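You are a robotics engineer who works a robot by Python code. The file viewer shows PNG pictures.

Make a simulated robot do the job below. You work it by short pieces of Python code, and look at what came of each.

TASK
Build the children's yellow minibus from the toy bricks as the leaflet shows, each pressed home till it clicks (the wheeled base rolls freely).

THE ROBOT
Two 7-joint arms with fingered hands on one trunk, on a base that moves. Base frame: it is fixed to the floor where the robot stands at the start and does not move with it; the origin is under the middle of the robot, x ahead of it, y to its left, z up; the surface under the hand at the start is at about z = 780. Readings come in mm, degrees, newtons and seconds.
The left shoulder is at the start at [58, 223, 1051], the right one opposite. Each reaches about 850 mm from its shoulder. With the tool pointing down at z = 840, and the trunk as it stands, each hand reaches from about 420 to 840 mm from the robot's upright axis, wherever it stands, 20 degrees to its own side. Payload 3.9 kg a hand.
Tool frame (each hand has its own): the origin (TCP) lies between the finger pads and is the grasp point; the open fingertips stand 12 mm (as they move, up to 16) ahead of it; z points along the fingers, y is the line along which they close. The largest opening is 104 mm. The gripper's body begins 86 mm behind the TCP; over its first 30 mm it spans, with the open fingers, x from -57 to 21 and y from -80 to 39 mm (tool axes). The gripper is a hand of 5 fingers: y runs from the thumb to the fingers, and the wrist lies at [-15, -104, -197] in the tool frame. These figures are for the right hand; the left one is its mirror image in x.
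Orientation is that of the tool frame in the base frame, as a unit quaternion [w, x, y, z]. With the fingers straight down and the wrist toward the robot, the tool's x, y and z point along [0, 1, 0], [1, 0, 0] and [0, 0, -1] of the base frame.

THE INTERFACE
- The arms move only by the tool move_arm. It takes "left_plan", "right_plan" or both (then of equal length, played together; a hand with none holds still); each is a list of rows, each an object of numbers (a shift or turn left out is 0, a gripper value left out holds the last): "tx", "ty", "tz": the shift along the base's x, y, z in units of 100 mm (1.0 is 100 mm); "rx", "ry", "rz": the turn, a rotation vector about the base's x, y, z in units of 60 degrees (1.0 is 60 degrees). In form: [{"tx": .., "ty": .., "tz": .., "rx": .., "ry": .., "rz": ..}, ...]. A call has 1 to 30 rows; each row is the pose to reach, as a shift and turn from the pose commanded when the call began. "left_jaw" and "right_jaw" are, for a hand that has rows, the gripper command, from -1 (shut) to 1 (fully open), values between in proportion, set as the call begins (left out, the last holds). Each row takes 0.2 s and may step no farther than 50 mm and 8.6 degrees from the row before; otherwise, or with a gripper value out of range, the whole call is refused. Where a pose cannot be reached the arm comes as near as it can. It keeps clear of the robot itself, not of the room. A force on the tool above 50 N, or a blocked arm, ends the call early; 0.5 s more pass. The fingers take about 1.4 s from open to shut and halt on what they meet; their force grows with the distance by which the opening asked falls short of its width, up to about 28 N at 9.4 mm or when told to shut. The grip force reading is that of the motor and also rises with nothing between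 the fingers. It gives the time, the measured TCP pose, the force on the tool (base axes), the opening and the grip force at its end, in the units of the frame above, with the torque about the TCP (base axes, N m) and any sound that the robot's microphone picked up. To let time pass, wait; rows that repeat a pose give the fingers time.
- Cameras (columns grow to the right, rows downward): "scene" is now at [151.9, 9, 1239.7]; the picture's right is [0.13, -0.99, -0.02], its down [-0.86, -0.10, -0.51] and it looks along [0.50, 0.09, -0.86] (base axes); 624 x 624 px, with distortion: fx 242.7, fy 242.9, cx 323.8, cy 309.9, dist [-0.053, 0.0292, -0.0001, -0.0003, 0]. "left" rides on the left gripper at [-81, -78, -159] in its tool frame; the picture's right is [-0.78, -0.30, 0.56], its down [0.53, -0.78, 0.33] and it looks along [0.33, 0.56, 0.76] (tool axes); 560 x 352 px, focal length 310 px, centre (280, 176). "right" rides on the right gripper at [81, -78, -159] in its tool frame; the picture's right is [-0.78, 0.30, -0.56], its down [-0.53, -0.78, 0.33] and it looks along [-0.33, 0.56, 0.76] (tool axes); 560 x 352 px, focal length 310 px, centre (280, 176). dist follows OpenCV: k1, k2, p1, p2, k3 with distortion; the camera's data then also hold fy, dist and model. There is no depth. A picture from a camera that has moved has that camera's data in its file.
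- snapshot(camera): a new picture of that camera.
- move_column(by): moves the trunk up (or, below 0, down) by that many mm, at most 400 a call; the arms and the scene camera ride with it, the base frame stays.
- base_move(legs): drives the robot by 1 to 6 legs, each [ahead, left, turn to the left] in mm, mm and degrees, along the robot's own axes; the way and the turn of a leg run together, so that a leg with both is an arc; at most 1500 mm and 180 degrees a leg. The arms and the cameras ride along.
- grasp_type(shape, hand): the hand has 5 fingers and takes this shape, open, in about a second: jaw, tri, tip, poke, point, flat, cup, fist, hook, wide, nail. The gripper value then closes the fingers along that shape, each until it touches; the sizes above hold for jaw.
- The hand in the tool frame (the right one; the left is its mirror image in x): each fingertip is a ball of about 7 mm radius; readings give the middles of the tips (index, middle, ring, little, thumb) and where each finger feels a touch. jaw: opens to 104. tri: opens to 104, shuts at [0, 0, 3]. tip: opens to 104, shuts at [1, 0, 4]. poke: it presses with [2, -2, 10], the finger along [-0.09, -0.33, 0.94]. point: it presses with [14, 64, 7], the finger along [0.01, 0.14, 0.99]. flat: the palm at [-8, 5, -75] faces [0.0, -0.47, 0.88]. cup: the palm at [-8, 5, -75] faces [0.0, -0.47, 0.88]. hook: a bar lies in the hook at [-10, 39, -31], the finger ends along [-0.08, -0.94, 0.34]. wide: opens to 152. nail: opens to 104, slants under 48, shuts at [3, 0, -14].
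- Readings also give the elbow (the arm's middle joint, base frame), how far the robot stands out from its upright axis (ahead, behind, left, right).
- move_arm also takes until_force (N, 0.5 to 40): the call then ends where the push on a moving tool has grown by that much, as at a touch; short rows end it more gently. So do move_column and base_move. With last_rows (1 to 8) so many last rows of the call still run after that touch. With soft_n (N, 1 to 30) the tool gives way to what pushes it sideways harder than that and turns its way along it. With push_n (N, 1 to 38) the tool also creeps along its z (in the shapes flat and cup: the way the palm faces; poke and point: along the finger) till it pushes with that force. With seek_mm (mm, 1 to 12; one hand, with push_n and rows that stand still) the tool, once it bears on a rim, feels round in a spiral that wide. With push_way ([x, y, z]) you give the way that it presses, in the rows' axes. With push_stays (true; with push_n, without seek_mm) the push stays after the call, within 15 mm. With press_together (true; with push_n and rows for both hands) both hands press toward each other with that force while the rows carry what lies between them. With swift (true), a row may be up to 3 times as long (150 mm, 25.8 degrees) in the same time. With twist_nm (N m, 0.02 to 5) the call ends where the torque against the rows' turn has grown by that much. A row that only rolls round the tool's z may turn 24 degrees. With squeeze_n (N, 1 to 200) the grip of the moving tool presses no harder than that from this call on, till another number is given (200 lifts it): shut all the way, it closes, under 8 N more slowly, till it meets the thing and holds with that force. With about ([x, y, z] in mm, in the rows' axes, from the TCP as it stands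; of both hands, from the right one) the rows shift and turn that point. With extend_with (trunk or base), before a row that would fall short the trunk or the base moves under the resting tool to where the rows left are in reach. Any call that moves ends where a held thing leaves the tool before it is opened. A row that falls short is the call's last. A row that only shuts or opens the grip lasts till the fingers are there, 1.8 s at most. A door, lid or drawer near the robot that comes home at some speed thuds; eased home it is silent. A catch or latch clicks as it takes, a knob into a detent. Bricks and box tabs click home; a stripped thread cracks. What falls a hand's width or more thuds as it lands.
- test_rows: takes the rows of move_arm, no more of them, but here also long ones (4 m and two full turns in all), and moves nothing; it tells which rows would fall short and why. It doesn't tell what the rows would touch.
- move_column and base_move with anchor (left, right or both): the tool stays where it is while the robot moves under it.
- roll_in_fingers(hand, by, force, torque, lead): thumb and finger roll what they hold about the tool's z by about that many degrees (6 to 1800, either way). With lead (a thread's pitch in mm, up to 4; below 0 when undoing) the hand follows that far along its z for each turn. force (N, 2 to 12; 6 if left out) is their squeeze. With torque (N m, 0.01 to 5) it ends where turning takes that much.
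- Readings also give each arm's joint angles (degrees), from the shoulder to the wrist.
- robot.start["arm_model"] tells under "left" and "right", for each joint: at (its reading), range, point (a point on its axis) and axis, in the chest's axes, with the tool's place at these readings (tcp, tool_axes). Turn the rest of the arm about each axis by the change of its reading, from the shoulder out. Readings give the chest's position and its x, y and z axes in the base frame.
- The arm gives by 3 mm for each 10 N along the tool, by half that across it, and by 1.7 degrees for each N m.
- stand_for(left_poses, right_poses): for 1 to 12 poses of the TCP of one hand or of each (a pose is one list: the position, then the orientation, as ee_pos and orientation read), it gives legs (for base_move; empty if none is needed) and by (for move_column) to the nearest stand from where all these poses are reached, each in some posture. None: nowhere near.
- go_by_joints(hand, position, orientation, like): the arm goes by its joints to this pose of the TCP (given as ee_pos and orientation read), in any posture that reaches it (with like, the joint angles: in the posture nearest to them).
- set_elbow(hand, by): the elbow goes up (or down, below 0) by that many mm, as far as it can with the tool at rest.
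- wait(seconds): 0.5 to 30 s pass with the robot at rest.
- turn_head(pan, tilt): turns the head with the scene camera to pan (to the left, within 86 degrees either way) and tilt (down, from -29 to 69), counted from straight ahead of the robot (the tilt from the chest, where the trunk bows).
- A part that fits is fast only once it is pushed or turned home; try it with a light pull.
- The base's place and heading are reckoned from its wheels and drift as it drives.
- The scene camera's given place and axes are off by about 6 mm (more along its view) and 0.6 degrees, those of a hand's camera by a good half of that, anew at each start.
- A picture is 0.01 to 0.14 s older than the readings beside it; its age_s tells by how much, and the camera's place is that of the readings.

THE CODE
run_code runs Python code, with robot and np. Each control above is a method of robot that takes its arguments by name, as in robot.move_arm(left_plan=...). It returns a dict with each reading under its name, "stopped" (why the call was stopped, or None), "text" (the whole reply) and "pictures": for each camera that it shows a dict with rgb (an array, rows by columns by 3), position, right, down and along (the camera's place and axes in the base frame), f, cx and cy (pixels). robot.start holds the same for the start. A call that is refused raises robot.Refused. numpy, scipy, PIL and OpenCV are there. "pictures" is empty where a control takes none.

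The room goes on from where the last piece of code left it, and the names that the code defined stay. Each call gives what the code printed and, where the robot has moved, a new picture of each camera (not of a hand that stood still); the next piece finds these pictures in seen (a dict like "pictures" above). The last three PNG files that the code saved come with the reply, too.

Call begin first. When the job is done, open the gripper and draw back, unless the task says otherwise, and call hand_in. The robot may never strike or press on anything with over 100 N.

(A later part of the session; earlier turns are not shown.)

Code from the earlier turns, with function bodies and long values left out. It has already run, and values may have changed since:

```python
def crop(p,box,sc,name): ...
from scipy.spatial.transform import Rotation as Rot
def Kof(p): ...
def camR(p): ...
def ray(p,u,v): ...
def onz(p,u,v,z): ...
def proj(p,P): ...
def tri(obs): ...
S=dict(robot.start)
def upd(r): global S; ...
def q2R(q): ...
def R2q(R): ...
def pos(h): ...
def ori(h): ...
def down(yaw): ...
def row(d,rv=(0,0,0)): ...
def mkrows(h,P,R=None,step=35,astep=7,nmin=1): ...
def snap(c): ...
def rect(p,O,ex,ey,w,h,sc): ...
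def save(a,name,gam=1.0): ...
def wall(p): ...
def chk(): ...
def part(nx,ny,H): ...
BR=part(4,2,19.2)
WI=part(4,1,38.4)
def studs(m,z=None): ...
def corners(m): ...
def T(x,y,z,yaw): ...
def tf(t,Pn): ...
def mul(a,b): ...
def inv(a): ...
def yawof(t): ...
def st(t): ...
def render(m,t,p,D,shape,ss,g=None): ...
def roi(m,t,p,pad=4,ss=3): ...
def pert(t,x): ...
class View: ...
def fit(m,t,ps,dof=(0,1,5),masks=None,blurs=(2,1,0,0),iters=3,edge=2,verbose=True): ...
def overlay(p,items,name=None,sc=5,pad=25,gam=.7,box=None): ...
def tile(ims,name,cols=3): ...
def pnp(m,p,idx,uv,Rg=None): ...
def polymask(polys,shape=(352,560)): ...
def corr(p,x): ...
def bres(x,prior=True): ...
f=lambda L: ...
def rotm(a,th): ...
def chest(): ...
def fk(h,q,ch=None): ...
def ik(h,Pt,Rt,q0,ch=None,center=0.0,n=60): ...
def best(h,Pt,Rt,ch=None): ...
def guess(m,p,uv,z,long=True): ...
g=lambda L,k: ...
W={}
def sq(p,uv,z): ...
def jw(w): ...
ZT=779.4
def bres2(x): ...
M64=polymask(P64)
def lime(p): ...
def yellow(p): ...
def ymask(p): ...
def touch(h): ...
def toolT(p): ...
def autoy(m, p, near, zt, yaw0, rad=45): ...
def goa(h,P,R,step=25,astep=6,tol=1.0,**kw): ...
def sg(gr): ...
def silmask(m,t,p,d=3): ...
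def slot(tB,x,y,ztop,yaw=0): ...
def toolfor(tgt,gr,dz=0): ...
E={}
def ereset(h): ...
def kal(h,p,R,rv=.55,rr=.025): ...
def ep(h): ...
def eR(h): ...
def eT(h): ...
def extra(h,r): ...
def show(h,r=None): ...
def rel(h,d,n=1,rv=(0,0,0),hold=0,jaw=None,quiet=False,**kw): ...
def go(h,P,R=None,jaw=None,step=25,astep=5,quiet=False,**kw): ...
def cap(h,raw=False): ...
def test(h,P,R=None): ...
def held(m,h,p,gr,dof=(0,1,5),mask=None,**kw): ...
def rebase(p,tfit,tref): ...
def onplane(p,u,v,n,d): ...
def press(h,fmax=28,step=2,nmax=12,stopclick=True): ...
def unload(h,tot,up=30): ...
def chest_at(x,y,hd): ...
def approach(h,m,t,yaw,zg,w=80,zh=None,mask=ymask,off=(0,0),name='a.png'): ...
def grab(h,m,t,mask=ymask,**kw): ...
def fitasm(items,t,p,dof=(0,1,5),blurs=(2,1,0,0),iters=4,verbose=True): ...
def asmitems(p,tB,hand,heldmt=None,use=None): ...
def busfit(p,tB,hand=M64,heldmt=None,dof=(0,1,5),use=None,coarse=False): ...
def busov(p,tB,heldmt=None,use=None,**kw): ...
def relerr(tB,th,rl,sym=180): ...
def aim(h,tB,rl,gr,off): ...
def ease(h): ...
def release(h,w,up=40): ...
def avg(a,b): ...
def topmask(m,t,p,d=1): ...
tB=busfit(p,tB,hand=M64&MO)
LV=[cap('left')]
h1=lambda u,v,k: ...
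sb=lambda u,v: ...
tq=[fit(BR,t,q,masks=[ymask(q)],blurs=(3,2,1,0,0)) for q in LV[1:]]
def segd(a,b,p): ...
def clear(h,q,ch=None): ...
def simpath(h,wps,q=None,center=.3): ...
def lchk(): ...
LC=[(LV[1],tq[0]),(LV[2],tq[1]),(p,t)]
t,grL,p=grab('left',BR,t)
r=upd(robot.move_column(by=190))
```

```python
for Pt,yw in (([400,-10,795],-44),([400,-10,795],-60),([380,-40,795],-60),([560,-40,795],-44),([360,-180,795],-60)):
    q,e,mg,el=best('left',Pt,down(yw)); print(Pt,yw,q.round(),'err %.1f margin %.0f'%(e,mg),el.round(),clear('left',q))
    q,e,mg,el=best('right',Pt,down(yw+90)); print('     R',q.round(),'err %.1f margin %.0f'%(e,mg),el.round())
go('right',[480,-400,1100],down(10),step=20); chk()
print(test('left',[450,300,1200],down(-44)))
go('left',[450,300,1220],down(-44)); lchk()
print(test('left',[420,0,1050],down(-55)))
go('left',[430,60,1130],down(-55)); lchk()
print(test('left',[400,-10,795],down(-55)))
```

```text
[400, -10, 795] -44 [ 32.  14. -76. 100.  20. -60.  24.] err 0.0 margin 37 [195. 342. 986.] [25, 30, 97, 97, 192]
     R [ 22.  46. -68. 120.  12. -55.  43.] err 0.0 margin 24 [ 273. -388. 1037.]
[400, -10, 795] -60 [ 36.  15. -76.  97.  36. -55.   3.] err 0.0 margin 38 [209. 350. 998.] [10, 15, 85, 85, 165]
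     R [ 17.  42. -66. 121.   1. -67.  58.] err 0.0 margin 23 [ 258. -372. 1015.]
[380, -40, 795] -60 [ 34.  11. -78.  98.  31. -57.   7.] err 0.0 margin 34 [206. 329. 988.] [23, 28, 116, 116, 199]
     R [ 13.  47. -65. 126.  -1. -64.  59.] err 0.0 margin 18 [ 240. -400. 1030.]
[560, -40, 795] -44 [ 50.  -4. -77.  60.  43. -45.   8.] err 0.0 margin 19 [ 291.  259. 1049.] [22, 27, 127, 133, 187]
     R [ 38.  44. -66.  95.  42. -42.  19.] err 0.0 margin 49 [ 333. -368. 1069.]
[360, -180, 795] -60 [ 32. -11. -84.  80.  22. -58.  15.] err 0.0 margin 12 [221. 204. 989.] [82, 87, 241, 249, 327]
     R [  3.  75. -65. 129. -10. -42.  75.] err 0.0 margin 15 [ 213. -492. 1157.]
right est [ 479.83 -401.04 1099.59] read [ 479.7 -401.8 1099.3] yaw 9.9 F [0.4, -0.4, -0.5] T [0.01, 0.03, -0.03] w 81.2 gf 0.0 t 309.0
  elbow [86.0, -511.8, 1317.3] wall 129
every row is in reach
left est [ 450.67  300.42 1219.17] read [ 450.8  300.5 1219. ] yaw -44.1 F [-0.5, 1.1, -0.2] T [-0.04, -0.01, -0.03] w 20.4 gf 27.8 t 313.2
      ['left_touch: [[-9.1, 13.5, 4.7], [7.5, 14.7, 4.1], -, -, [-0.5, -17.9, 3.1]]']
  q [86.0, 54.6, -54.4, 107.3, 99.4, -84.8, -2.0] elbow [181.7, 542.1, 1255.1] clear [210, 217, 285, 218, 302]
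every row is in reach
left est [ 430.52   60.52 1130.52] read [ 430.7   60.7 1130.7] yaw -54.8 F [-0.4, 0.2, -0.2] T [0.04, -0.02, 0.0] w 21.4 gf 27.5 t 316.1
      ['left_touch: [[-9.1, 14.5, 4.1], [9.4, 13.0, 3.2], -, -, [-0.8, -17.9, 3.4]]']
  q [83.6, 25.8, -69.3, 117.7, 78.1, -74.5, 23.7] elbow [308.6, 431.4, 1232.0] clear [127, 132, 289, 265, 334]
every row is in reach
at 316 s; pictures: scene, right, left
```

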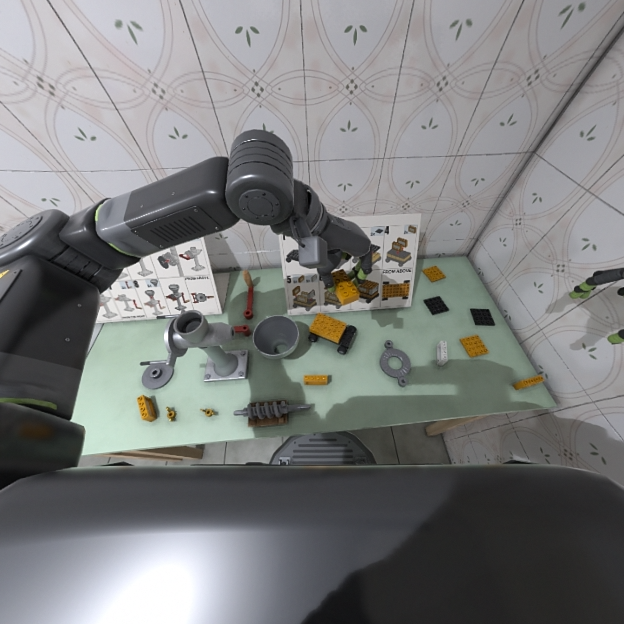

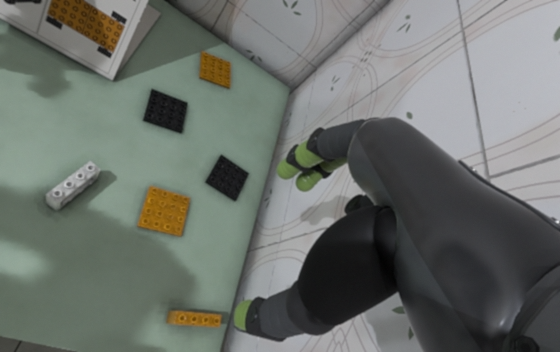

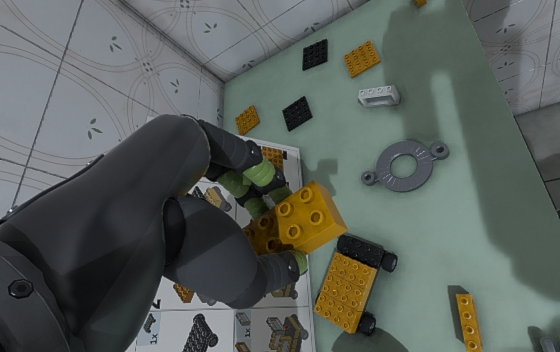

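```python
SP=np.array([388,-35.])
for z in (1040,960,900,860,825):
    r=go('left',[SP[0],SP[1],z],down(-55),step=12,quiet=True); lchk()
    if r['stopped']: break
    if min(clear('left',S['left_joint angles'])[:2])<55:
        r=upd(robot.set_elbow(hand='left',by=50)); print('elbow up'); lchk()
        if min(clear('left',S['left_joint angles'])[:2])<40: break
show('left')
p=cap('left'); th,g2=held(BR,'left',p,grL,dof=range(6)); overlay(p,[(BR,mul(toolT(p),grL)),(BR,th)],'a.png',sc=4)
```

```text
q [74.9, 11.7, -81.1, 119.6, 56.7, -72.6, 39.1] elbow [335.4, 359.4, 1176.8] clear [63, 68, 282, 247, 343]
  q [66.9, 13.3, -88.9, 116.4, 45.8, -65.5, 37.9] elbow [316.0, 363.3, 1134.7] clear [20, 25, 215, 194, 284]
elbow up
  q [75.2, 12.8, -96.6, 116.4, 47.3, -59.1, 44.7] elbow [333.4, 362.7, 1174.0] clear [61, 66, 216, 196, 285]
  q [69.2, 12.5, -101.5, 111.6, 39.6, -54.4, 44.7] elbow [322.9, 361.0, 1139.1] clear [27, 32, 172, 164, 248]
elbow up
  q [79.6, 9.5, -111.8, 111.5, 39.0, -46.9, 56.4] elbow [344.4, 348.6, 1195.6] clear [82, 84, 172, 163, 247]
  q [75.0, 8.8, -114.6, 107.1, 34.0, -44.0, 56.8] elbow [336.3, 344.2, 1167.8] clear [57, 59, 145, 143, 225]
  q [70.3, 8.5, -115.7, 102.6, 30.1, -41.8, 56.0] elbow [329.8, 340.8, 1139.9] clear [33, 37, 125, 125, 209]
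elbow up
  q [80.9, 2.4, -127.2, 102.8, 25.7, -35.4, 74.3] elbow [354.3, 313.5, 1197.3] clear [91, 89, 126, 126, 210]
left est [388.12 -34.82 824.62] read [388.6 -34.4 823.6] yaw -55.0 F [0.7, -0.6, 0.1] T [-0.02, -0.01, 0.01] w 20.6 gf 28.4 t 327.5
held in tool: p=[-0.14  4.01 -0.5 ] xaxis=[-1.    0.02  0.03] up=[-1.42 -0.67]
at 328 s; pictures: scene, left, a.png
```

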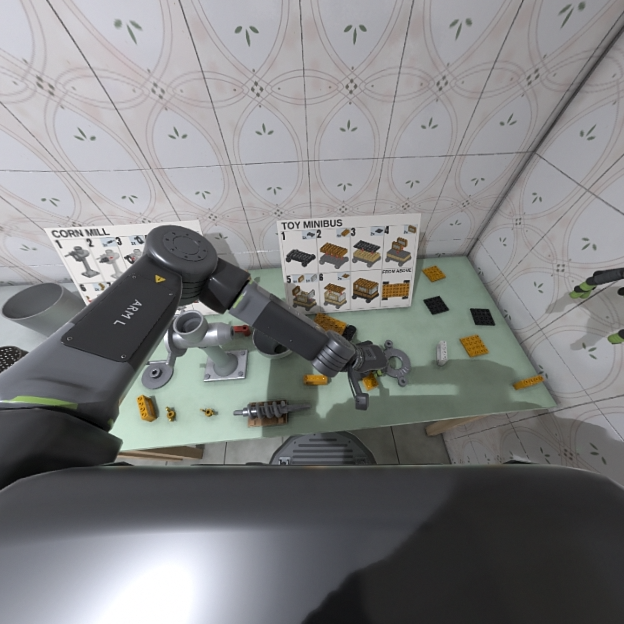

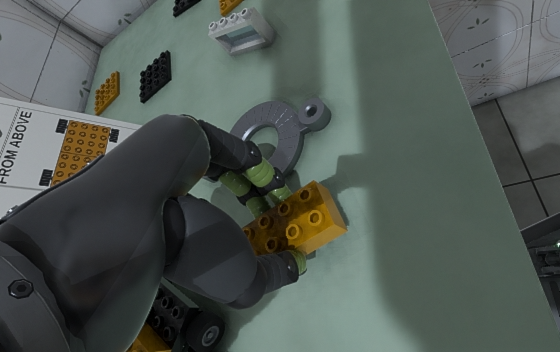

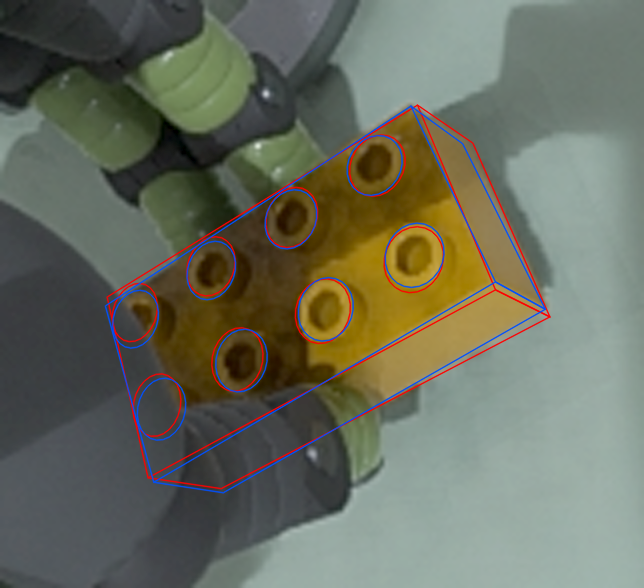

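```python
go('left',[SP[0],SP[1],801],down(-55),step=5,until_force=3); lchk()
rel('left',[0,0,-9],n=9,until_force=2.5); lchk()
rel('left',[0,0,0],hold=3,jaw=jw(56))
rel('left',[0,0,40],n=8); lchk()
p=cap('left'); t=mul((np.r_[SP,795.],down(-55)),grL); t=T(t[0][0],t[0][1],ZT+19.2,yawof(t)); t=fit(BR,t,p,masks=[ymask(p)]); W['b4']=t
go('left',[400,-20,960],down(-55),step=15); lchk()
go('left',[420,40,1150],down(-50),step=20); lchk()
go('left',[400,400,1200],down(-44)); lchk()
go('left',[200,580,1100],down(-43)); lchk()
print(test('left',[187,523,812],down(-43)))
p=cap('left'); t=fit(WI,W['w3'],p,masks=[ymask(p)],blurs=(4,3,2,1,0,0)); overlay(p,[(WI,t)],'a.png',sc=5)
```

```text
left est [387.93 -35.21 800.91] read [387.7 -35.9 800.6] yaw -55.0 F [0.1, 0.0, -0.4] T [0.03, 0.02, 0.02] w 20.6 gf 27.6 t 329.0
      ['left_touch: [[-8.2, 13.6, 3.9], [7.8, 14.3, 4.2], -, -, [-2.1, -17.4, 2.5]]']
  q [73.1, 5.1, -122.6, 99.5, 26.2, -36.9, 65.0] elbow [338.3, 324.6, 1152.4] clear [47, 50, 115, 115, 202]
left est [387.99 -35.18 795.  ] read [388.2 -35.1 795. ] yaw -55.0 F [0.1, 0.2, -0.1] T [0.0, 0.0, 0.01] w 20.7 gf 27.8 t 331.1
      ["stopped in row 8 (left hand): the force on the tool changed by as much as was asked; the commanded pose now lies on the row's line, as far along as the tool got", 'left_touch: [[-9.2, 14.4, 3.7], [9.2, 14.4, 4.0], -, -, [-2.0, -17.7, 2.9]]']
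  q [67.7, 7.6, -117.5, 98.5, 27.6, -38.9, 56.8] elbow [327.3, 333.0, 1126.6] clear [19, 24, 112, 112, 199]
left est [387.99 -35.18 795.  ] read [388.1 -35.1 795.1] yaw -55.0 F [-0.6, -0.4, 0.1] T [-0.01, 0.01, 0.02] w 56.6 gf 0.1 t 333.2
left est [387.65 -35.26 835.19] read [386.6 -35.5 835.4] yaw -55.1 F [-0.2, 0.0, 0.9] T [-0.04, -0.04, 0.02] w 56.6 gf 0.1 t 335.8
  q [72.1, 8.6, -115.5, 104.2, 31.8, -42.3, 56.4] elbow [330.9, 342.7, 1152.0] clear [39, 43, 131, 131, 214]
fit p=[387.91 -38.19 798.6 ] yaw=-144.89 up=[ 0. -0.] q ['0.73']
left est [400.46 -20.   960.27] read [401.1 -20.  960.6] yaw -55.0 F [-0.2, -0.5, 0.8] T [-0.01, 0.0, 0.0] w 56.6 gf 0.1 t 338.2
  q [89.3, 12.5, -109.3, 115.5, 50.5, -45.8, 53.3] elbow [345.2, 366.4, 1249.6] clear [135, 132, 205, 181, 271]
left est [ 419.19   40.44 1149.43] read [ 418.7   40.7 1149.1] yaw -49.9 F [-0.9, -0.9, -0.3] T [0.0, -0.04, -0.01] w 56.6 gf 0.1 t 340.7
  q [112.4, 25.3, -95.7, 119.3, 87.2, -52.8, 38.4] elbow [288.5, 424.4, 1373.2] clear [247, 259, 315, 290, 368]
left est [ 400.49  401.48 1199.34] read [ 400.6  401.8 1199.2] yaw -43.8 F [0.1, -0.2, 0.0] T [0.0, -0.02, -0.01] w 56.6 gf 0.1 t 344.8
  q [110.5, 75.8, -88.3, 107.9, 115.2, -74.3, -21.8] elbow [62.8, 569.9, 1299.9] clear [283, 284, 268, 180, 277]
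left est [ 199.77  578.39 1101.15] read [ 199.7  577.9 1101.5] yaw -43.1 F [0.5, -0.3, 0.1] T [0.0, 0.0, -0.01] w 56.6 gf 0.1 t 348.3
  q [109.4, 112.1, -94.1, 101.6, 119.0, -88.8, -62.1] elbow [-121.9, 531.0, 1223.5] clear [309, 323, 284, 184, 304]
every row is in reach
fit p=[188.69 519.09 817.8 ] yaw=-132.10 up=[ 0. -0.] q ['0.75']
at 348 s; pictures: scene, left, a.png
```

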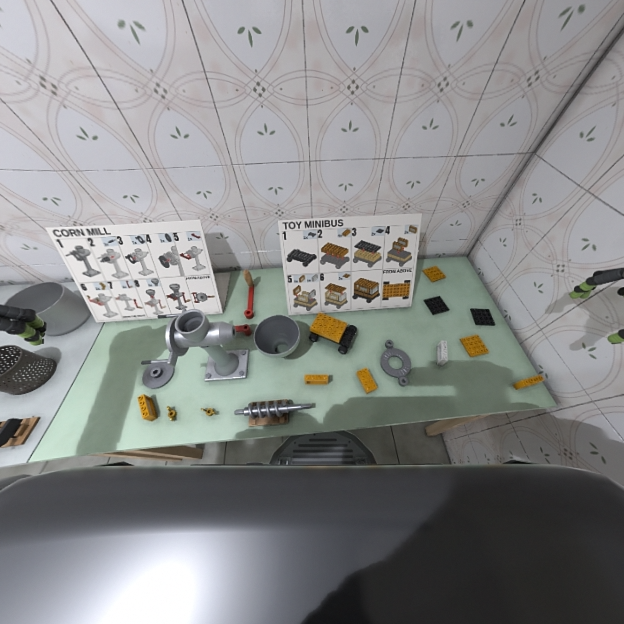

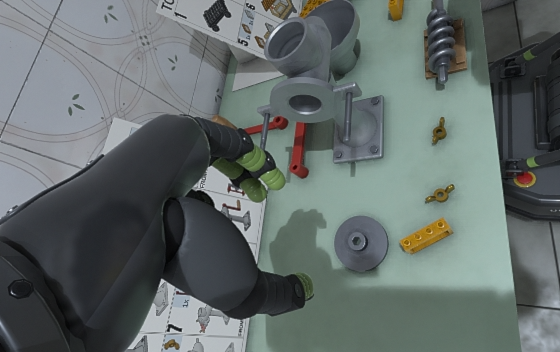

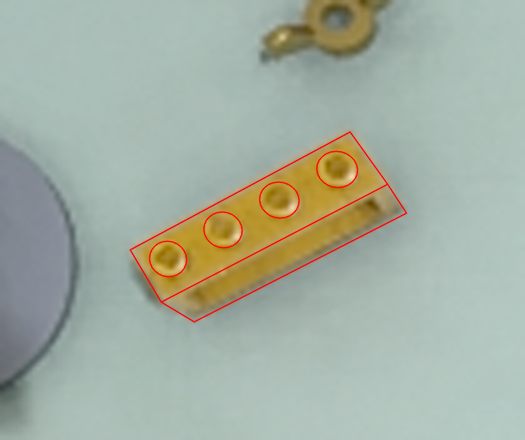

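```python
go('left',[175,560,950],down(-42),step=15); lchk()
go('left',[178,535,870],down(-42),step=10,until_force=4); lchk()
p=cap('left'); t=fit(WI,t,p,masks=[ymask(p)]); overlay(p,[(WI,t)],'b.png',sc=7)
t,ok=approach('left',WI,t,yawof(t)+90,811,w=44); lchk()
```

```text
left est [175.11 560.76 950.65] read [175.2 561.4 951.2] yaw -41.9 F [-0.3, -0.8, -0.1] T [-0.02, -0.01, 0.02] w 56.6 gf 0.1 t 350.8
  q [108.9, 119.4, -119.4, 104.6, 114.3, -67.5, -76.2] elbow [-152.5, 503.9, 1204.2] clear [309, 223, 185, 94, 211]
left est [177.91 534.46 869.91] read [177.8 533.8 869.8] yaw -41.9 F [-0.7, 1.0, 0.8] T [0.0, 0.0, 0.02] w 56.6 gf 0.0 t 354.7
  q [112.8, 117.2, -137.9, 103.1, 113.2, -53.5, -81.4] elbow [-144.5, 509.3, 1189.0] clear [309, 162, 130, 68, 165]
fit p=[188.85 519.12 817.8 ] yaw=-132.55 up=[ 0. -0.] q ['0.58']
left est [188.48 518.86 846.5 ] read [187.4 518.1 847.1] yaw -42.6 F [-0.2, 0.3, -0.2] T [0.0, 0.01, 0.02] w 44.4 gf 0.1 t 359.5
fit p=[188.52 518.99 817.8 ] yaw=-132.38 up=[ 0. -0.] q ['0.59']
left est [188.54 518.97 810.63] read [188.6 518.9 809.4] yaw -42.4 F [-0.3, 0.2, 0.6] T [-0.02, 0.0, -0.01] w 44.4 gf 0.1 t 363.0
fit p=[188.34 518.02 817.8 ] yaw=-132.52 up=[ 0. -0.] q ['0.54']
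in tool: p=[-0.92  0.32 -7.03] xaxis=[-1. -0.  0.] up=[-0.05 -0.01]
  q [97.7, 98.5, -147.9, 97.5, 143.2, -31.1, -103.9] elbow [-65.6, 554.3, 1241.1] clear [306, 125, 103, 79, 141]
at 363 s; pictures: scene, left, b.png, a.png
```

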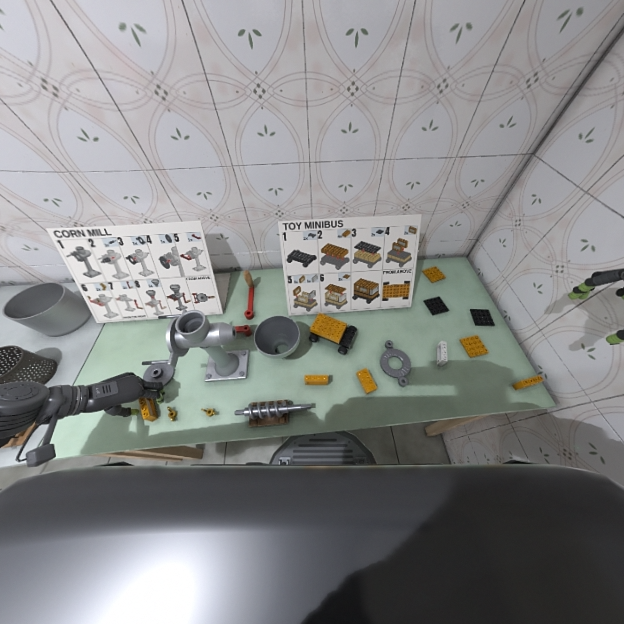

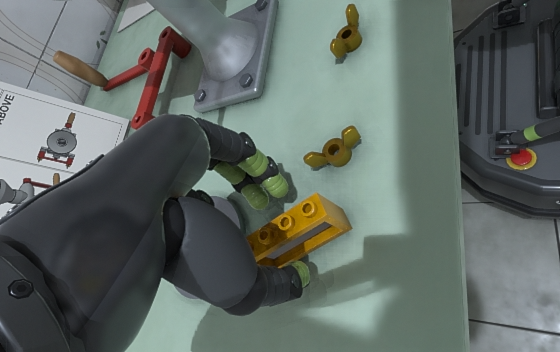

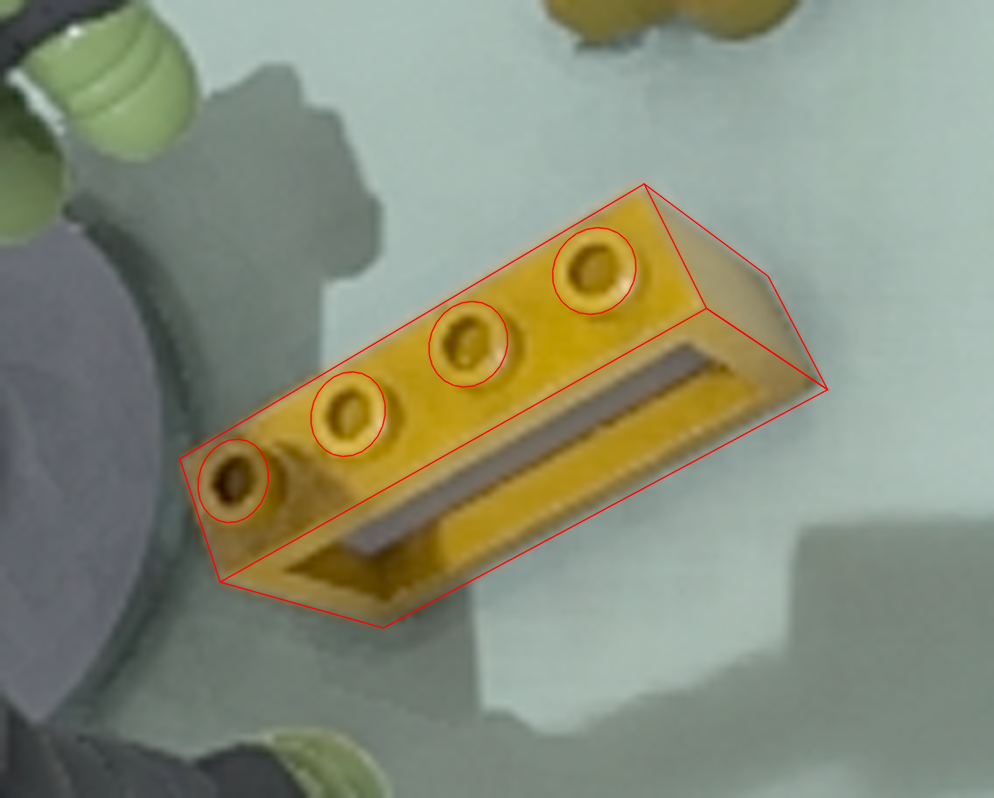

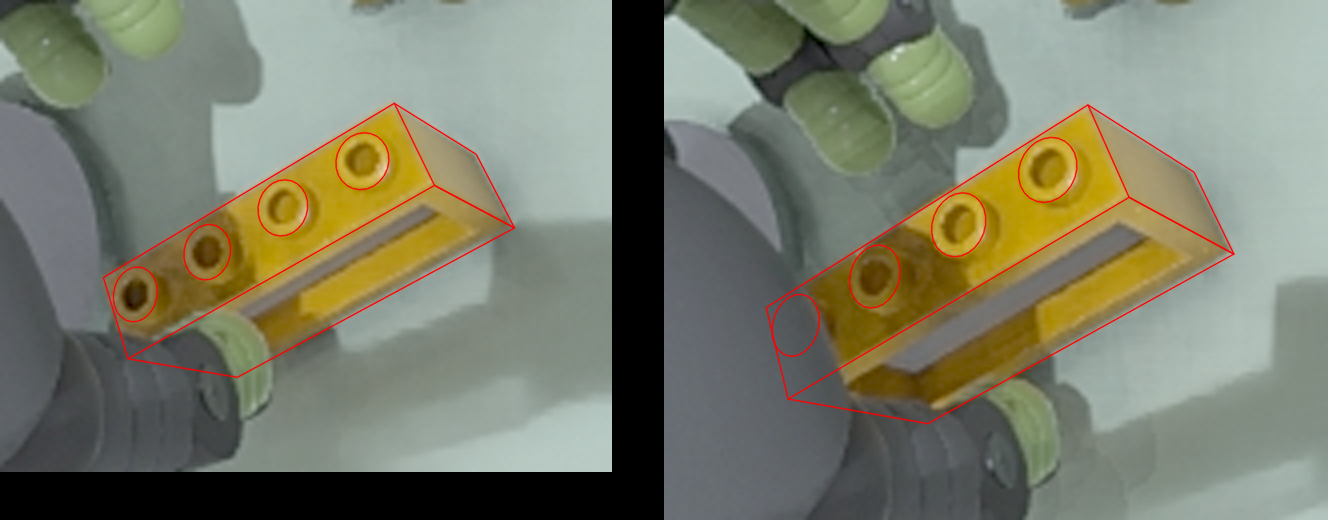

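```python
t,grL,p=grab('left',WI,t,squeeze_n=12); i1=overlay(p,[(WI,t)],sc=5)
rel('left',[0,0,40],n=8); lchk()
p=cap('left'); th,g2=held(WI,'left',p,grL,dof=range(6)); i2=overlay(p,[(WI,mul(toolT(p),grL))],sc=5); tile([i1,i2],'a.png')
```

```text
left est [188.72 518.91 810.77] read [188.4 519.  809.4] yaw -42.4 F [0.6, -0.3, -0.5] T [-0.01, -0.01, 0.02] w 3.1 gf 11.9 t 365.8
      ['left_touch: [[-8.6, 4.8, -7.5], [10.1, 0.5, 1.2], -, -, [-0.2, -7.4, -4.3]]']
[[-9.2, 3.8, 3.7], [8.9, 4.9, 1.7], [24.4, -7.3, -60.0], [36.0, -7.8, -66.0], [1.1, -9.3, 2.0]]
in tool: p=[ 2.48  6.46 -7.04] xaxis=[-0.98 -0.19  0.  ] up=[-0.05 -0.01]
left est [188.89 518.98 850.6 ] read [189.5 519.2 850. ] yaw -42.4 F [0.1, -0.2, -0.5] T [0.0, -0.02, 0.03] w 1.7 gf 12.0 t 367.9
      ['left_touch: [[-7.9, 3.8, -6.9], [10.4, 0.1, 1.0], -, -, [-1.5, -8.3, -5.1]]']
  q [85.5, 103.7, -128.9, 103.1, 133.4, -35.6, -93.3] elbow [-92.6, 547.1, 1256.4] clear [309, 137, 107, 57, 146]
held in tool: p=[  0.81   5.31 -10.89] xaxis=[-0.98 -0.17  0.01] up=[-1.47  3.57]
at 368 s; pictures: scene, left, a.png
```

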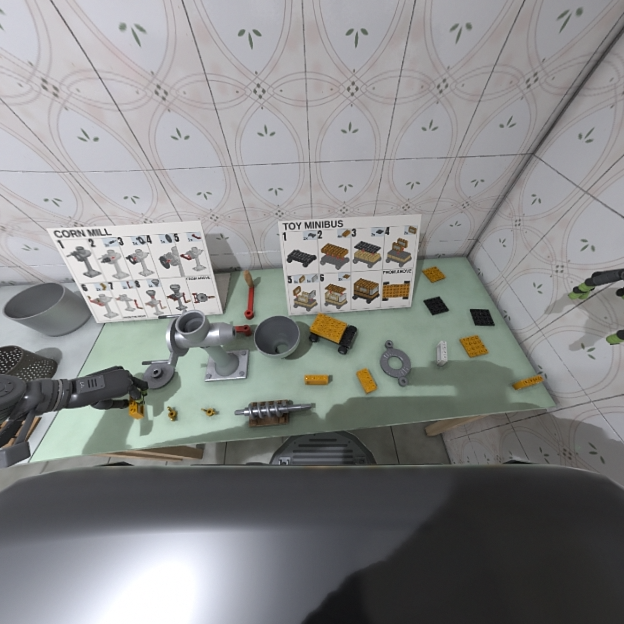

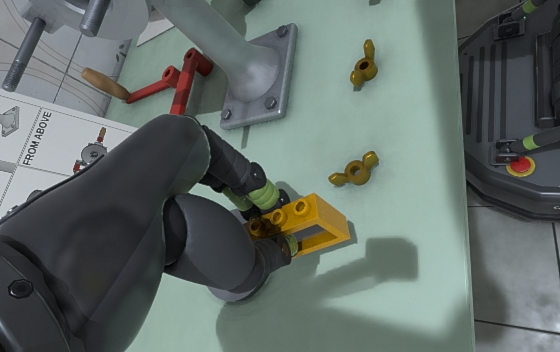

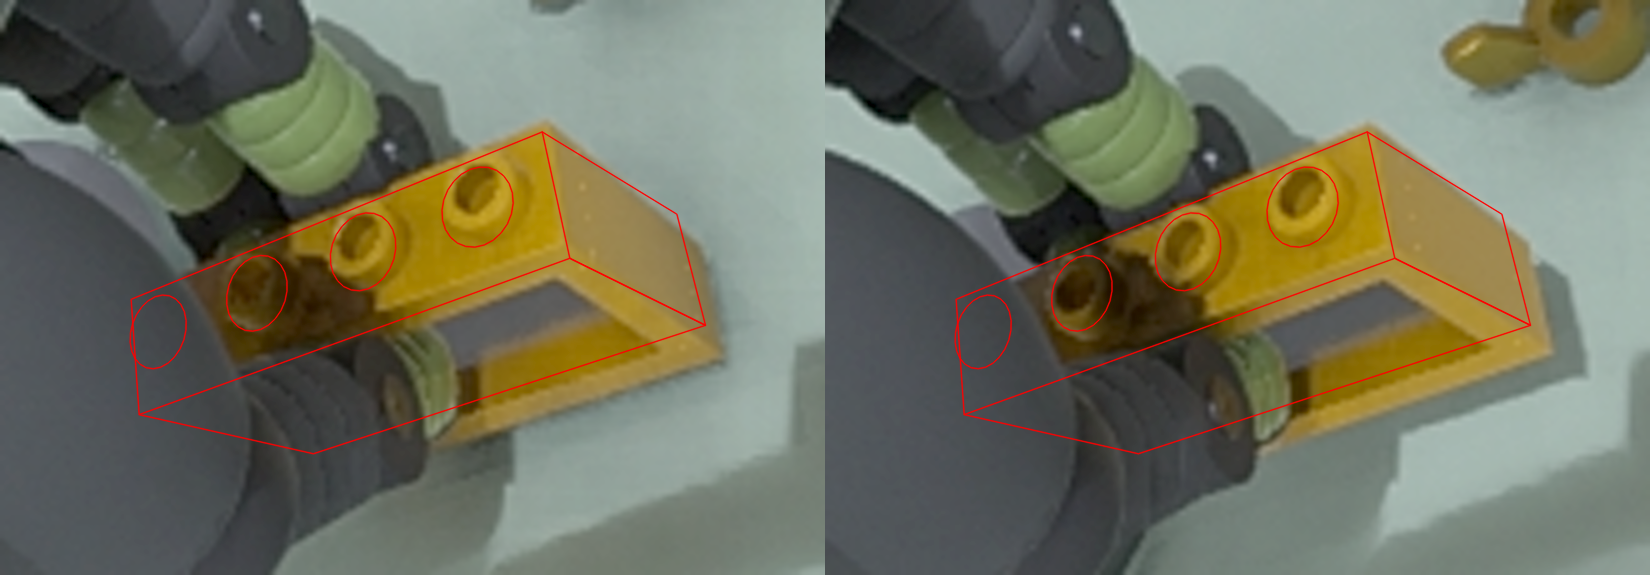

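```python
go('left',[175,570,960],down(-42),step=12); lchk()
go('left',[230,580,1120],down(-42),step=15); lchk()
t=W['b4']; yw=yawof(t)+180
print(test('right',[388,-38,860],down(yw)))
go('right',[450,-200,980],down(25),step=20); print(S['right_joint angles'])
go('right',[388,-60,870],down(yw),step=15); print(S['right_joint angles'],S['right_elbow'])
p=cap('right'); t=fit(BR,t,p,masks=[ymask(p)],blurs=(3,2,1,0,0))
t,ok=approach('right',BR,t,yawof(t)+180,795,w=84); print(S['right_joint angles'])
```

```text
left est [174.76 569.72 960.16] read [174.4 569.3 960.4] yaw -41.9 F [0.3, 0.2, 0.3] T [0.01, 0.01, -0.02] w 2.3 gf 12.5 t 370.6
      ['left_touch: [[-6.3, 3.7, -7.6], [9.9, -0.2, 2.4], -, -, [-0.1, -9.4, -6.3]]']
  q [83.2, 114.2, -105.3, 102.8, 128.0, -58.3, -84.2] elbow [-139.5, 521.8, 1270.7] clear [309, 236, 199, 106, 221]
left est [ 229.83  580.28 1119.04] read [ 229.7  580.5 1118.3] yaw -41.9 F [0.0, 0.1, 0.0] T [-0.02, -0.04, -0.03] w 2.3 gf 11.4 t 373.4
      ['left_touch: [[-8.9, 4.3, -8.9], [9.7, 0.3, 2.3], -, -, [0.5, -7.3, -6.3]]']
  q [86.7, 107.9, -77.7, 99.4, 125.2, -81.2, -62.4] elbow [-110.2, 537.3, 1270.5] clear [309, 326, 287, 186, 300]
every row is in reach
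right est [ 449.65 -198.87  980.28] read [ 449.5 -198.4  980.4] yaw 25.2 F [-0.5, -0.3, 0.5] T [-0.03, 0.0, 0.03] w 81.2 gf 0.0 t 376.3
[56.4, 91.8, -78.0, 140.6, 44.3, -49.3, 52.0]
right est [388.07 -60.65 869.74] read [388.1 -61.  869.6] yaw 35.2 F [0.1, -0.9, 0.3] T [0.03, 0.01, -0.02] w 81.2 gf 0.1 t 379.9
[43.0, 60.0, -89.1, 137.1, 9.6, -63.7, 68.7] [313.9, -430.6, 1131.6]
fit p=[383.2  -36.36 798.6 ] yaw=-145.42 up=[ 0. -0.] q ['0.79']
right est [383.29 -36.28 827.04] read [383.5 -36.1 826.9] yaw 34.6 F [0.3, 0.3, 0.6] T [0.03, -0.01, 0.02] w 81.2 gf 0.1 t 383.6
fit p=[382.94 -35.74 798.6 ] yaw=-145.68 up=[ 0. -0.] q ['0.82']
right est [383.16 -35.8  795.23] read [383.9 -36.  796. ] yaw 34.3 F [-0.2, 0.2, -0.1] T [-0.01, 0.0, 0.01] w 81.2 gf 0.0 t 386.6
fit p=[382.98 -35.79 798.6 ] yaw=-145.47 up=[ 0. -0.] q ['0.77']
in tool: p=[ 0.21 -0.1  -3.21] xaxis=[-0. -1.  0.] up=[-0.05 -0.06]
[36.5, 50.8, -91.7, 125.0, 0.1, -61.2, 73.2]
at 387 s; pictures: scene, right, left, a.png
```

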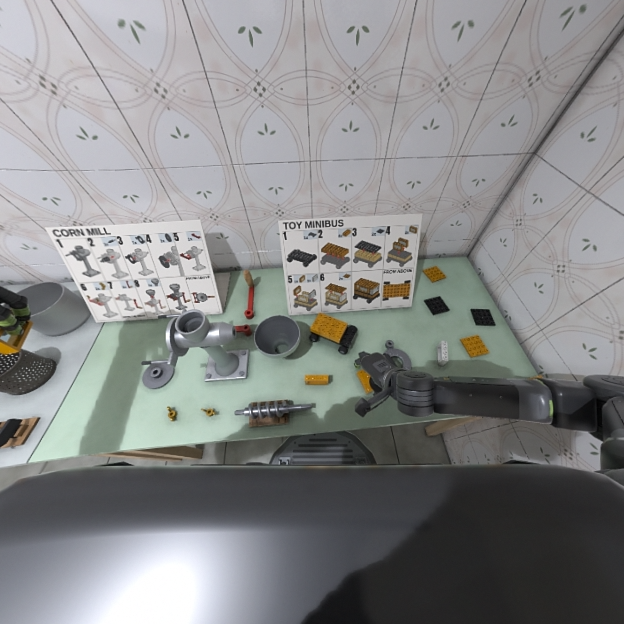

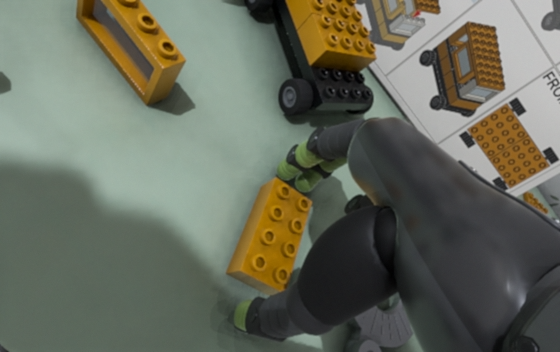

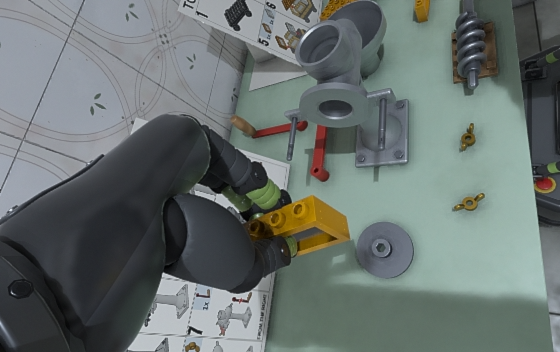

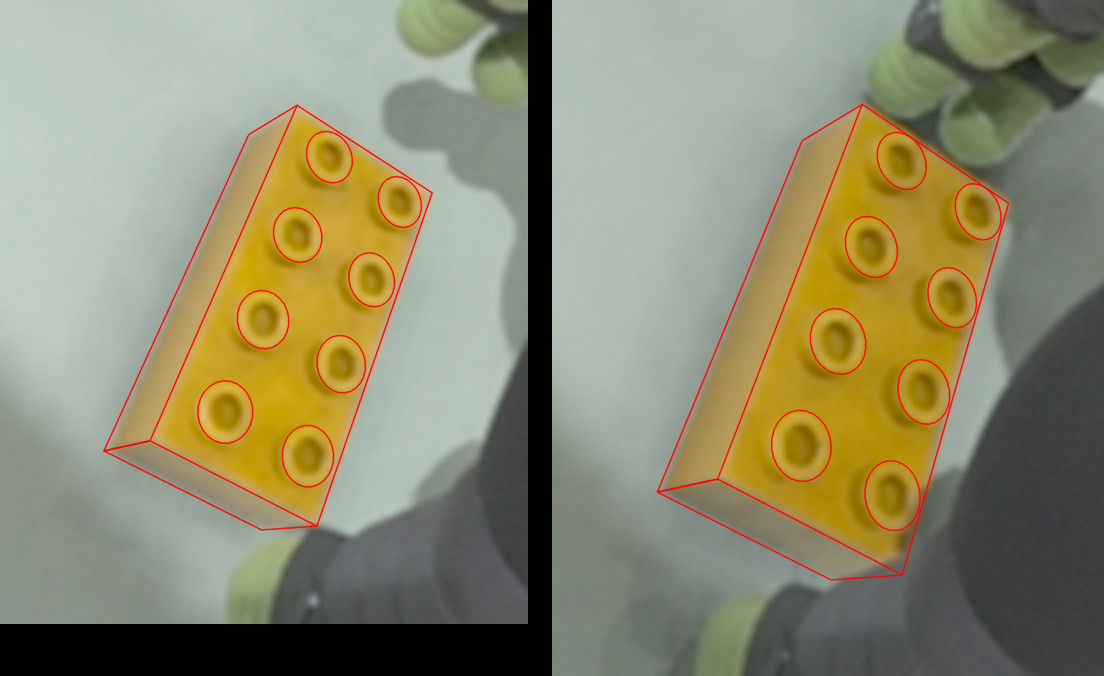

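```python
def normgr(gr,sym=180):
    best_=None
    for k in range(int(360/sym)):
        g2=(gr[0],gr[1]*Rot.from_euler('z',k*sym,degrees=True)); s_=g2[1].as_matrix()[1,0]
        if best_ is None or s_>best_[0]: best_=(s_,g2)
    return best_[1]
t,gr,p=grab('right',BR,t); gr=normgr(gr)
rel('right',[0,0,45],n=8)
go('right',[440,-30,880],down(10),step=12)
go('right',[495,-5,875],down(-13),step=12)
p=cap('right'); th,gr2=held(BR,'right',p,gr)
tB=busfit(p,tB,heldmt=(BR,th),coarse=True); busfit(p,tB,heldmt=(BR,th),dof=(0,1,2,5))
gr=avg(gr,gr2)
rl=T(48,0,19.2,90)
def hover(m,rl,gr,tB,offs,use=None,hand=None,sym=180,heldmask=None):
    ims=[]
    for off,stp in offs:
        r=go('right',*aim('right',tB,rl,gr,off),step=stp,astep=3,until_force=3,quiet=True); show('right')
        p=cap('right'); th=mul(toolT(p),gr); tB=busfit(p,tB,hand=M64 if hand is None else hand,heldmt=(m,th),use=use); d,dy=relerr(tB,th,rl,sym); ims.append(busov(p,tB,(m,th),use=use))
        if r['stopped']: break
    tile(ims[-2:],'a.png'); return tB,d,dy,p
tB,d,dy,p=hover(BR,rl,gr,tB,[([6,0,30],8),([3,0,9],4),([.6,0,6.5],1.5)],use=[1,2,3])
th,gr2=held(BR,'right',p,gr,mask=ymask(p)&topmask(BR,mul(toolT(p),gr),p),blurs=(1,0,0)); relerr(tB,th,rl); print(S['right_joint angles'])
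```

```text
right est [383.18 -35.92 795.39] read [383.7 -35.9 796.2] yaw 34.3 F [-0.3, -1.4, -0.2] T [-0.04, 0.0, 0.03] w 51.4 gf 27.9 t 388.6
      ['right_touch: [[8.6, 33.3, 3.3], [-9.0, 32.8, 3.6], -, -, [0.1, -31.8, 3.4]]']
[[8.0, 37.8, 4.1], [-9.0, 36.5, 3.7], [-24.8, -7.5, -61.9], [-35.8, -6.6, -67.7], [0.1, -34.3, 2.3]]
in tool: p=[-0.41  0.78 -3.21] xaxis=[ 0. -1.  0.] up=[-0.05 -0.06]
right est [383.09 -36.17 840.11] read [382.8 -37.  839.2] yaw 34.3 F [-0.5, -0.3, -0.6] T [-0.01, 0.0, 0.01] w 51.3 gf 28.5 t 390.6
      ['right_touch: [[8.3, 33.1, 4.0], [-9.3, 33.4, 3.6], -, -, [0.0, -30.8, 3.4]]']
right est [439.49 -29.4  880.23] read [438.9 -28.7 880.5] yaw 9.9 F [-0.1, -0.8, -0.9] T [-0.02, -0.01, -0.02] w 51.1 gf 28.0 t 392.9
      ['right_touch: [[9.0, 32.4, 4.2], [-8.8, 33.1, 3.6], -, -, [-1.2, -31.3, 3.1]]']
right est [495.7  -5.  874.5] read [496.4  -5.  874. ] yaw -13.0 F [-0.8, 0.2, 0.1] T [-0.02, 0.01, 0.0] w 50.7 gf 28.3 t 394.6
      ['right_touch: [[9.0, 33.0, 3.8], [-8.3, 32.7, 4.5], -, -, [0.7, -30.6, 2.0]]']
held in tool: p=[-0.17  0.46 -3.21] xaxis=[ 0.01  1.   -0.  ] up=[-0.05 -0.06]
asm p=[509.69  84.24 811.6 ] yaw=-103.26 up=[ 0. -0.] q ['0.65/3628', '0.82/6784', '0.77/6983', '0.75/6204']
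asm p=[509.75  84.24 811.45] yaw=-103.27 up=[ 0. -0.] q ['0.68/3551', '0.83/6816', '0.77/7015', '0.75/6199']
right est [496.8   32.04 857.68] read [496.9  31.9 857.9] yaw -13.6 F [0.1, -0.7, -0.5] T [-0.02, 0.0, 0.02] w 50.7 gf 28.1 t 396.9
asm p=[508.97  84.42 811.6 ] yaw=-103.27 up=[ 0. -0.] q ['0.79/7493', '0.73/6602', '0.69/5215']
  part minus slot (bus frame): [ 6.12  0.32 30.19] dyaw 0.01 tilt [ 0.03 -0.21]
right est [496.84  35.29 836.71] read [497.2  35.6 837.1] yaw -13.6 F [0.2, -0.3, -0.4] T [0.02, 0.02, -0.03] w 50.7 gf 28.1 t 398.5
asm p=[509.41  84.21 811.6 ] yaw=-103.35 up=[ 0. -0.] q ['0.79/8725', '0.72/7530', '0.73/5382']
  part minus slot (bus frame): [ 2.82 -0.21  8.93] dyaw 0.12 tilt [-0.04 -0.03]
right est [497.54  37.48 834.17] read [497.1  38.  834.5] yaw -13.7 F [-0.6, -0.2, -0.7] T [0.0, 0.01, -0.02] w 50.7 gf 28.0 t 399.4
asm p=[509.23  84.9  811.6 ] yaw=-103.38 up=[ 0. -0.] q ['0.75/9138', '0.74/7167', '0.75/4869']
  part minus slot (bus frame): [ 1.18 -0.06  6.46] dyaw 0.09 tilt [-0.05 -0.02]
held in tool: p=[ 0.23  0.34 -3.21] xaxis=[ 0.01  1.   -0.  ] up=[-0.05 -0.06]
  part minus slot (bus frame): [ 0.66 -0.34  6.46] dyaw 0.15 tilt [-0.05 -0.02]
[43.4, 23.8, -78.4, 104.6, 10.5, -98.1, 98.5]
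at 399 s; pictures: scene, right
```

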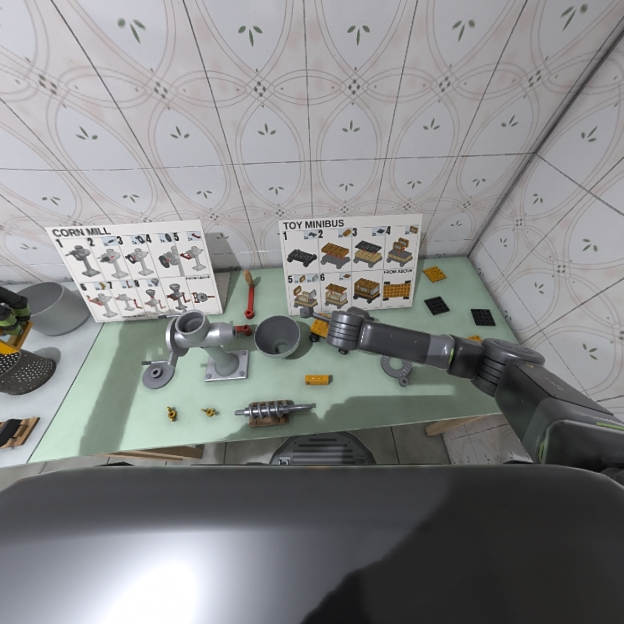

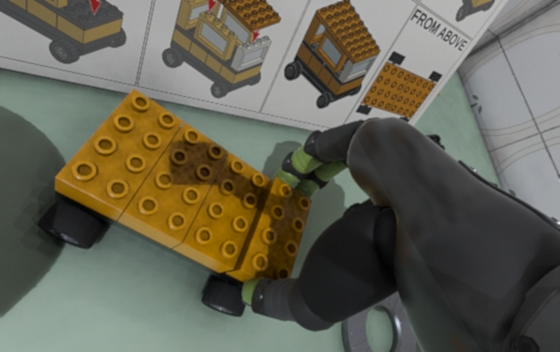

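```python
rel('right',tB[1].apply([-.6,.2,0]),n=1,quiet=True)
rel('right',[0,0,-7],n=9,until_force=4)
p=cap('right'); th,gr2=held(BR,'right',p,gr2,mask=ymask(p)&topmask(BR,mul(toolT(p),gr2),p),blurs=(1,0,0)); tB=busfit(p,tB,heldmt=(BR,th),use=[1,2,3]); d,dy=relerr(tB,th,rl); i1=busov(p,tB,(BR,th),use=[2,3])
if np.hypot(d[0],d[1])<1.2:
    ck,tot=press('right',fmax=24)
    E['right']['fresh']=False
p=cap('right',raw=True); i2=busov(p,tB,(BR,mul(toolT(p),gr)),use=[2,3]); tile([i1,i2],'b.png')
```

```text
right est [497.4   38.04 830.8 ] read [497.5  37.4 830.8] yaw -13.6 F [0.4, 0.0, 1.9] T [-0.03, -0.03, 0.0] w 51.0 gf 27.9 t 402.2
      ["stopped in row 8 (right hand): the force on the tool changed by as much as was asked; the commanded pose now lies on the row's line, as far along as the tool got", 'right_touch: [[7.8, 33.3, 4.0], [-8.7, 33.4, 3.9], -, -, [0.6, -31.0, 3.0]]']
held in tool: p=[ 0.06  0.7  -3.21] xaxis=[-0.01  1.   -0.  ] up=[-0.05 -0.06]
asm p=[509.97  84.32 811.6 ] yaw=-104.32 up=[ 0. -0.] q ['0.76/9215', '0.73/7502', '0.74/4748']
  part minus slot (bus frame): [-0.    0.    3.16] dyaw 0.10 tilt [-0.08 -0.06]
2.0 [497.6  37.4 830.6] [0.4, -0.2, 4.3] [-0.01, 0.0, -0.05] [7.4, 36.6, 4.0] ['right_touch: [[6.9, 33.4, 3.3], [-9.4, 32.3, 4.3], -, -, [0.6, -30.9, 2.4]]']
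4.0 [498.8  39.2 831.7] [0.0, -0.4, 7.8] [0.02, -0.02, -0.06] [7.4, 36.6, 4.0] ['right_touch: [[7.6, 32.8, 4.3], [-8.9, 32.9, 3.8], -, -, [-0.3, -30.9, 2.9]]']
6.0 [498.4  40.1 828.8] [0.9, 0.1, 9.8] [-0.05, 0.01, -0.08] [7.4, 36.6, 4.0] ['right_touch: [[8.3, 32.7, 4.0], [-9.7, 32.2, 4.3], -, -, [-0.4, -30.7, 2.9]]']
8.0 [498.6  40.5 828.4] [-1.3, -0.1, 13.4] [-0.02, 0.04, -0.09] [7.4, 36.6, 4.0] ['right_touch: [[8.4, 33.6, 3.4], [-9.0, 32.6, 3.6], -, -, [0.0, -31.1, 3.0]]']
10.0 [497.6  39.7 829.9] [0.0, -0.7, 15.9] [-0.03, 0.02, -0.05] [7.4, 36.6, 4.0] ['right_touch: [[8.5, 33.2, 4.7], [-9.1, 33.0, 4.0], -, -, [-1.4, -31.6, 2.8]]']
12.0 [498.4  39.7 826.9] [-0.7, -0.8, 15.7] [0.03, -0.01, -0.06] [7.4, 36.6, 4.0] ['right_touch: [[8.0, 32.9, 4.0], [-8.9, 33.0, 3.7], -, -, [-1.0, -31.5, 3.2]]']
14.0 [498.6  38.9 826.3] [1.1, -0.2, 19.7] [-0.01, 0.04, -0.05] [9.1, 36.8, 4.3] ['heard: click', 'right_touch: [[9.2, 32.9, 3.4], [-8.6, 33.4, 4.2], -, -, [-1.1, -30.9, 2.4]]']
at 407 s; pictures: scene, right, b.png
```

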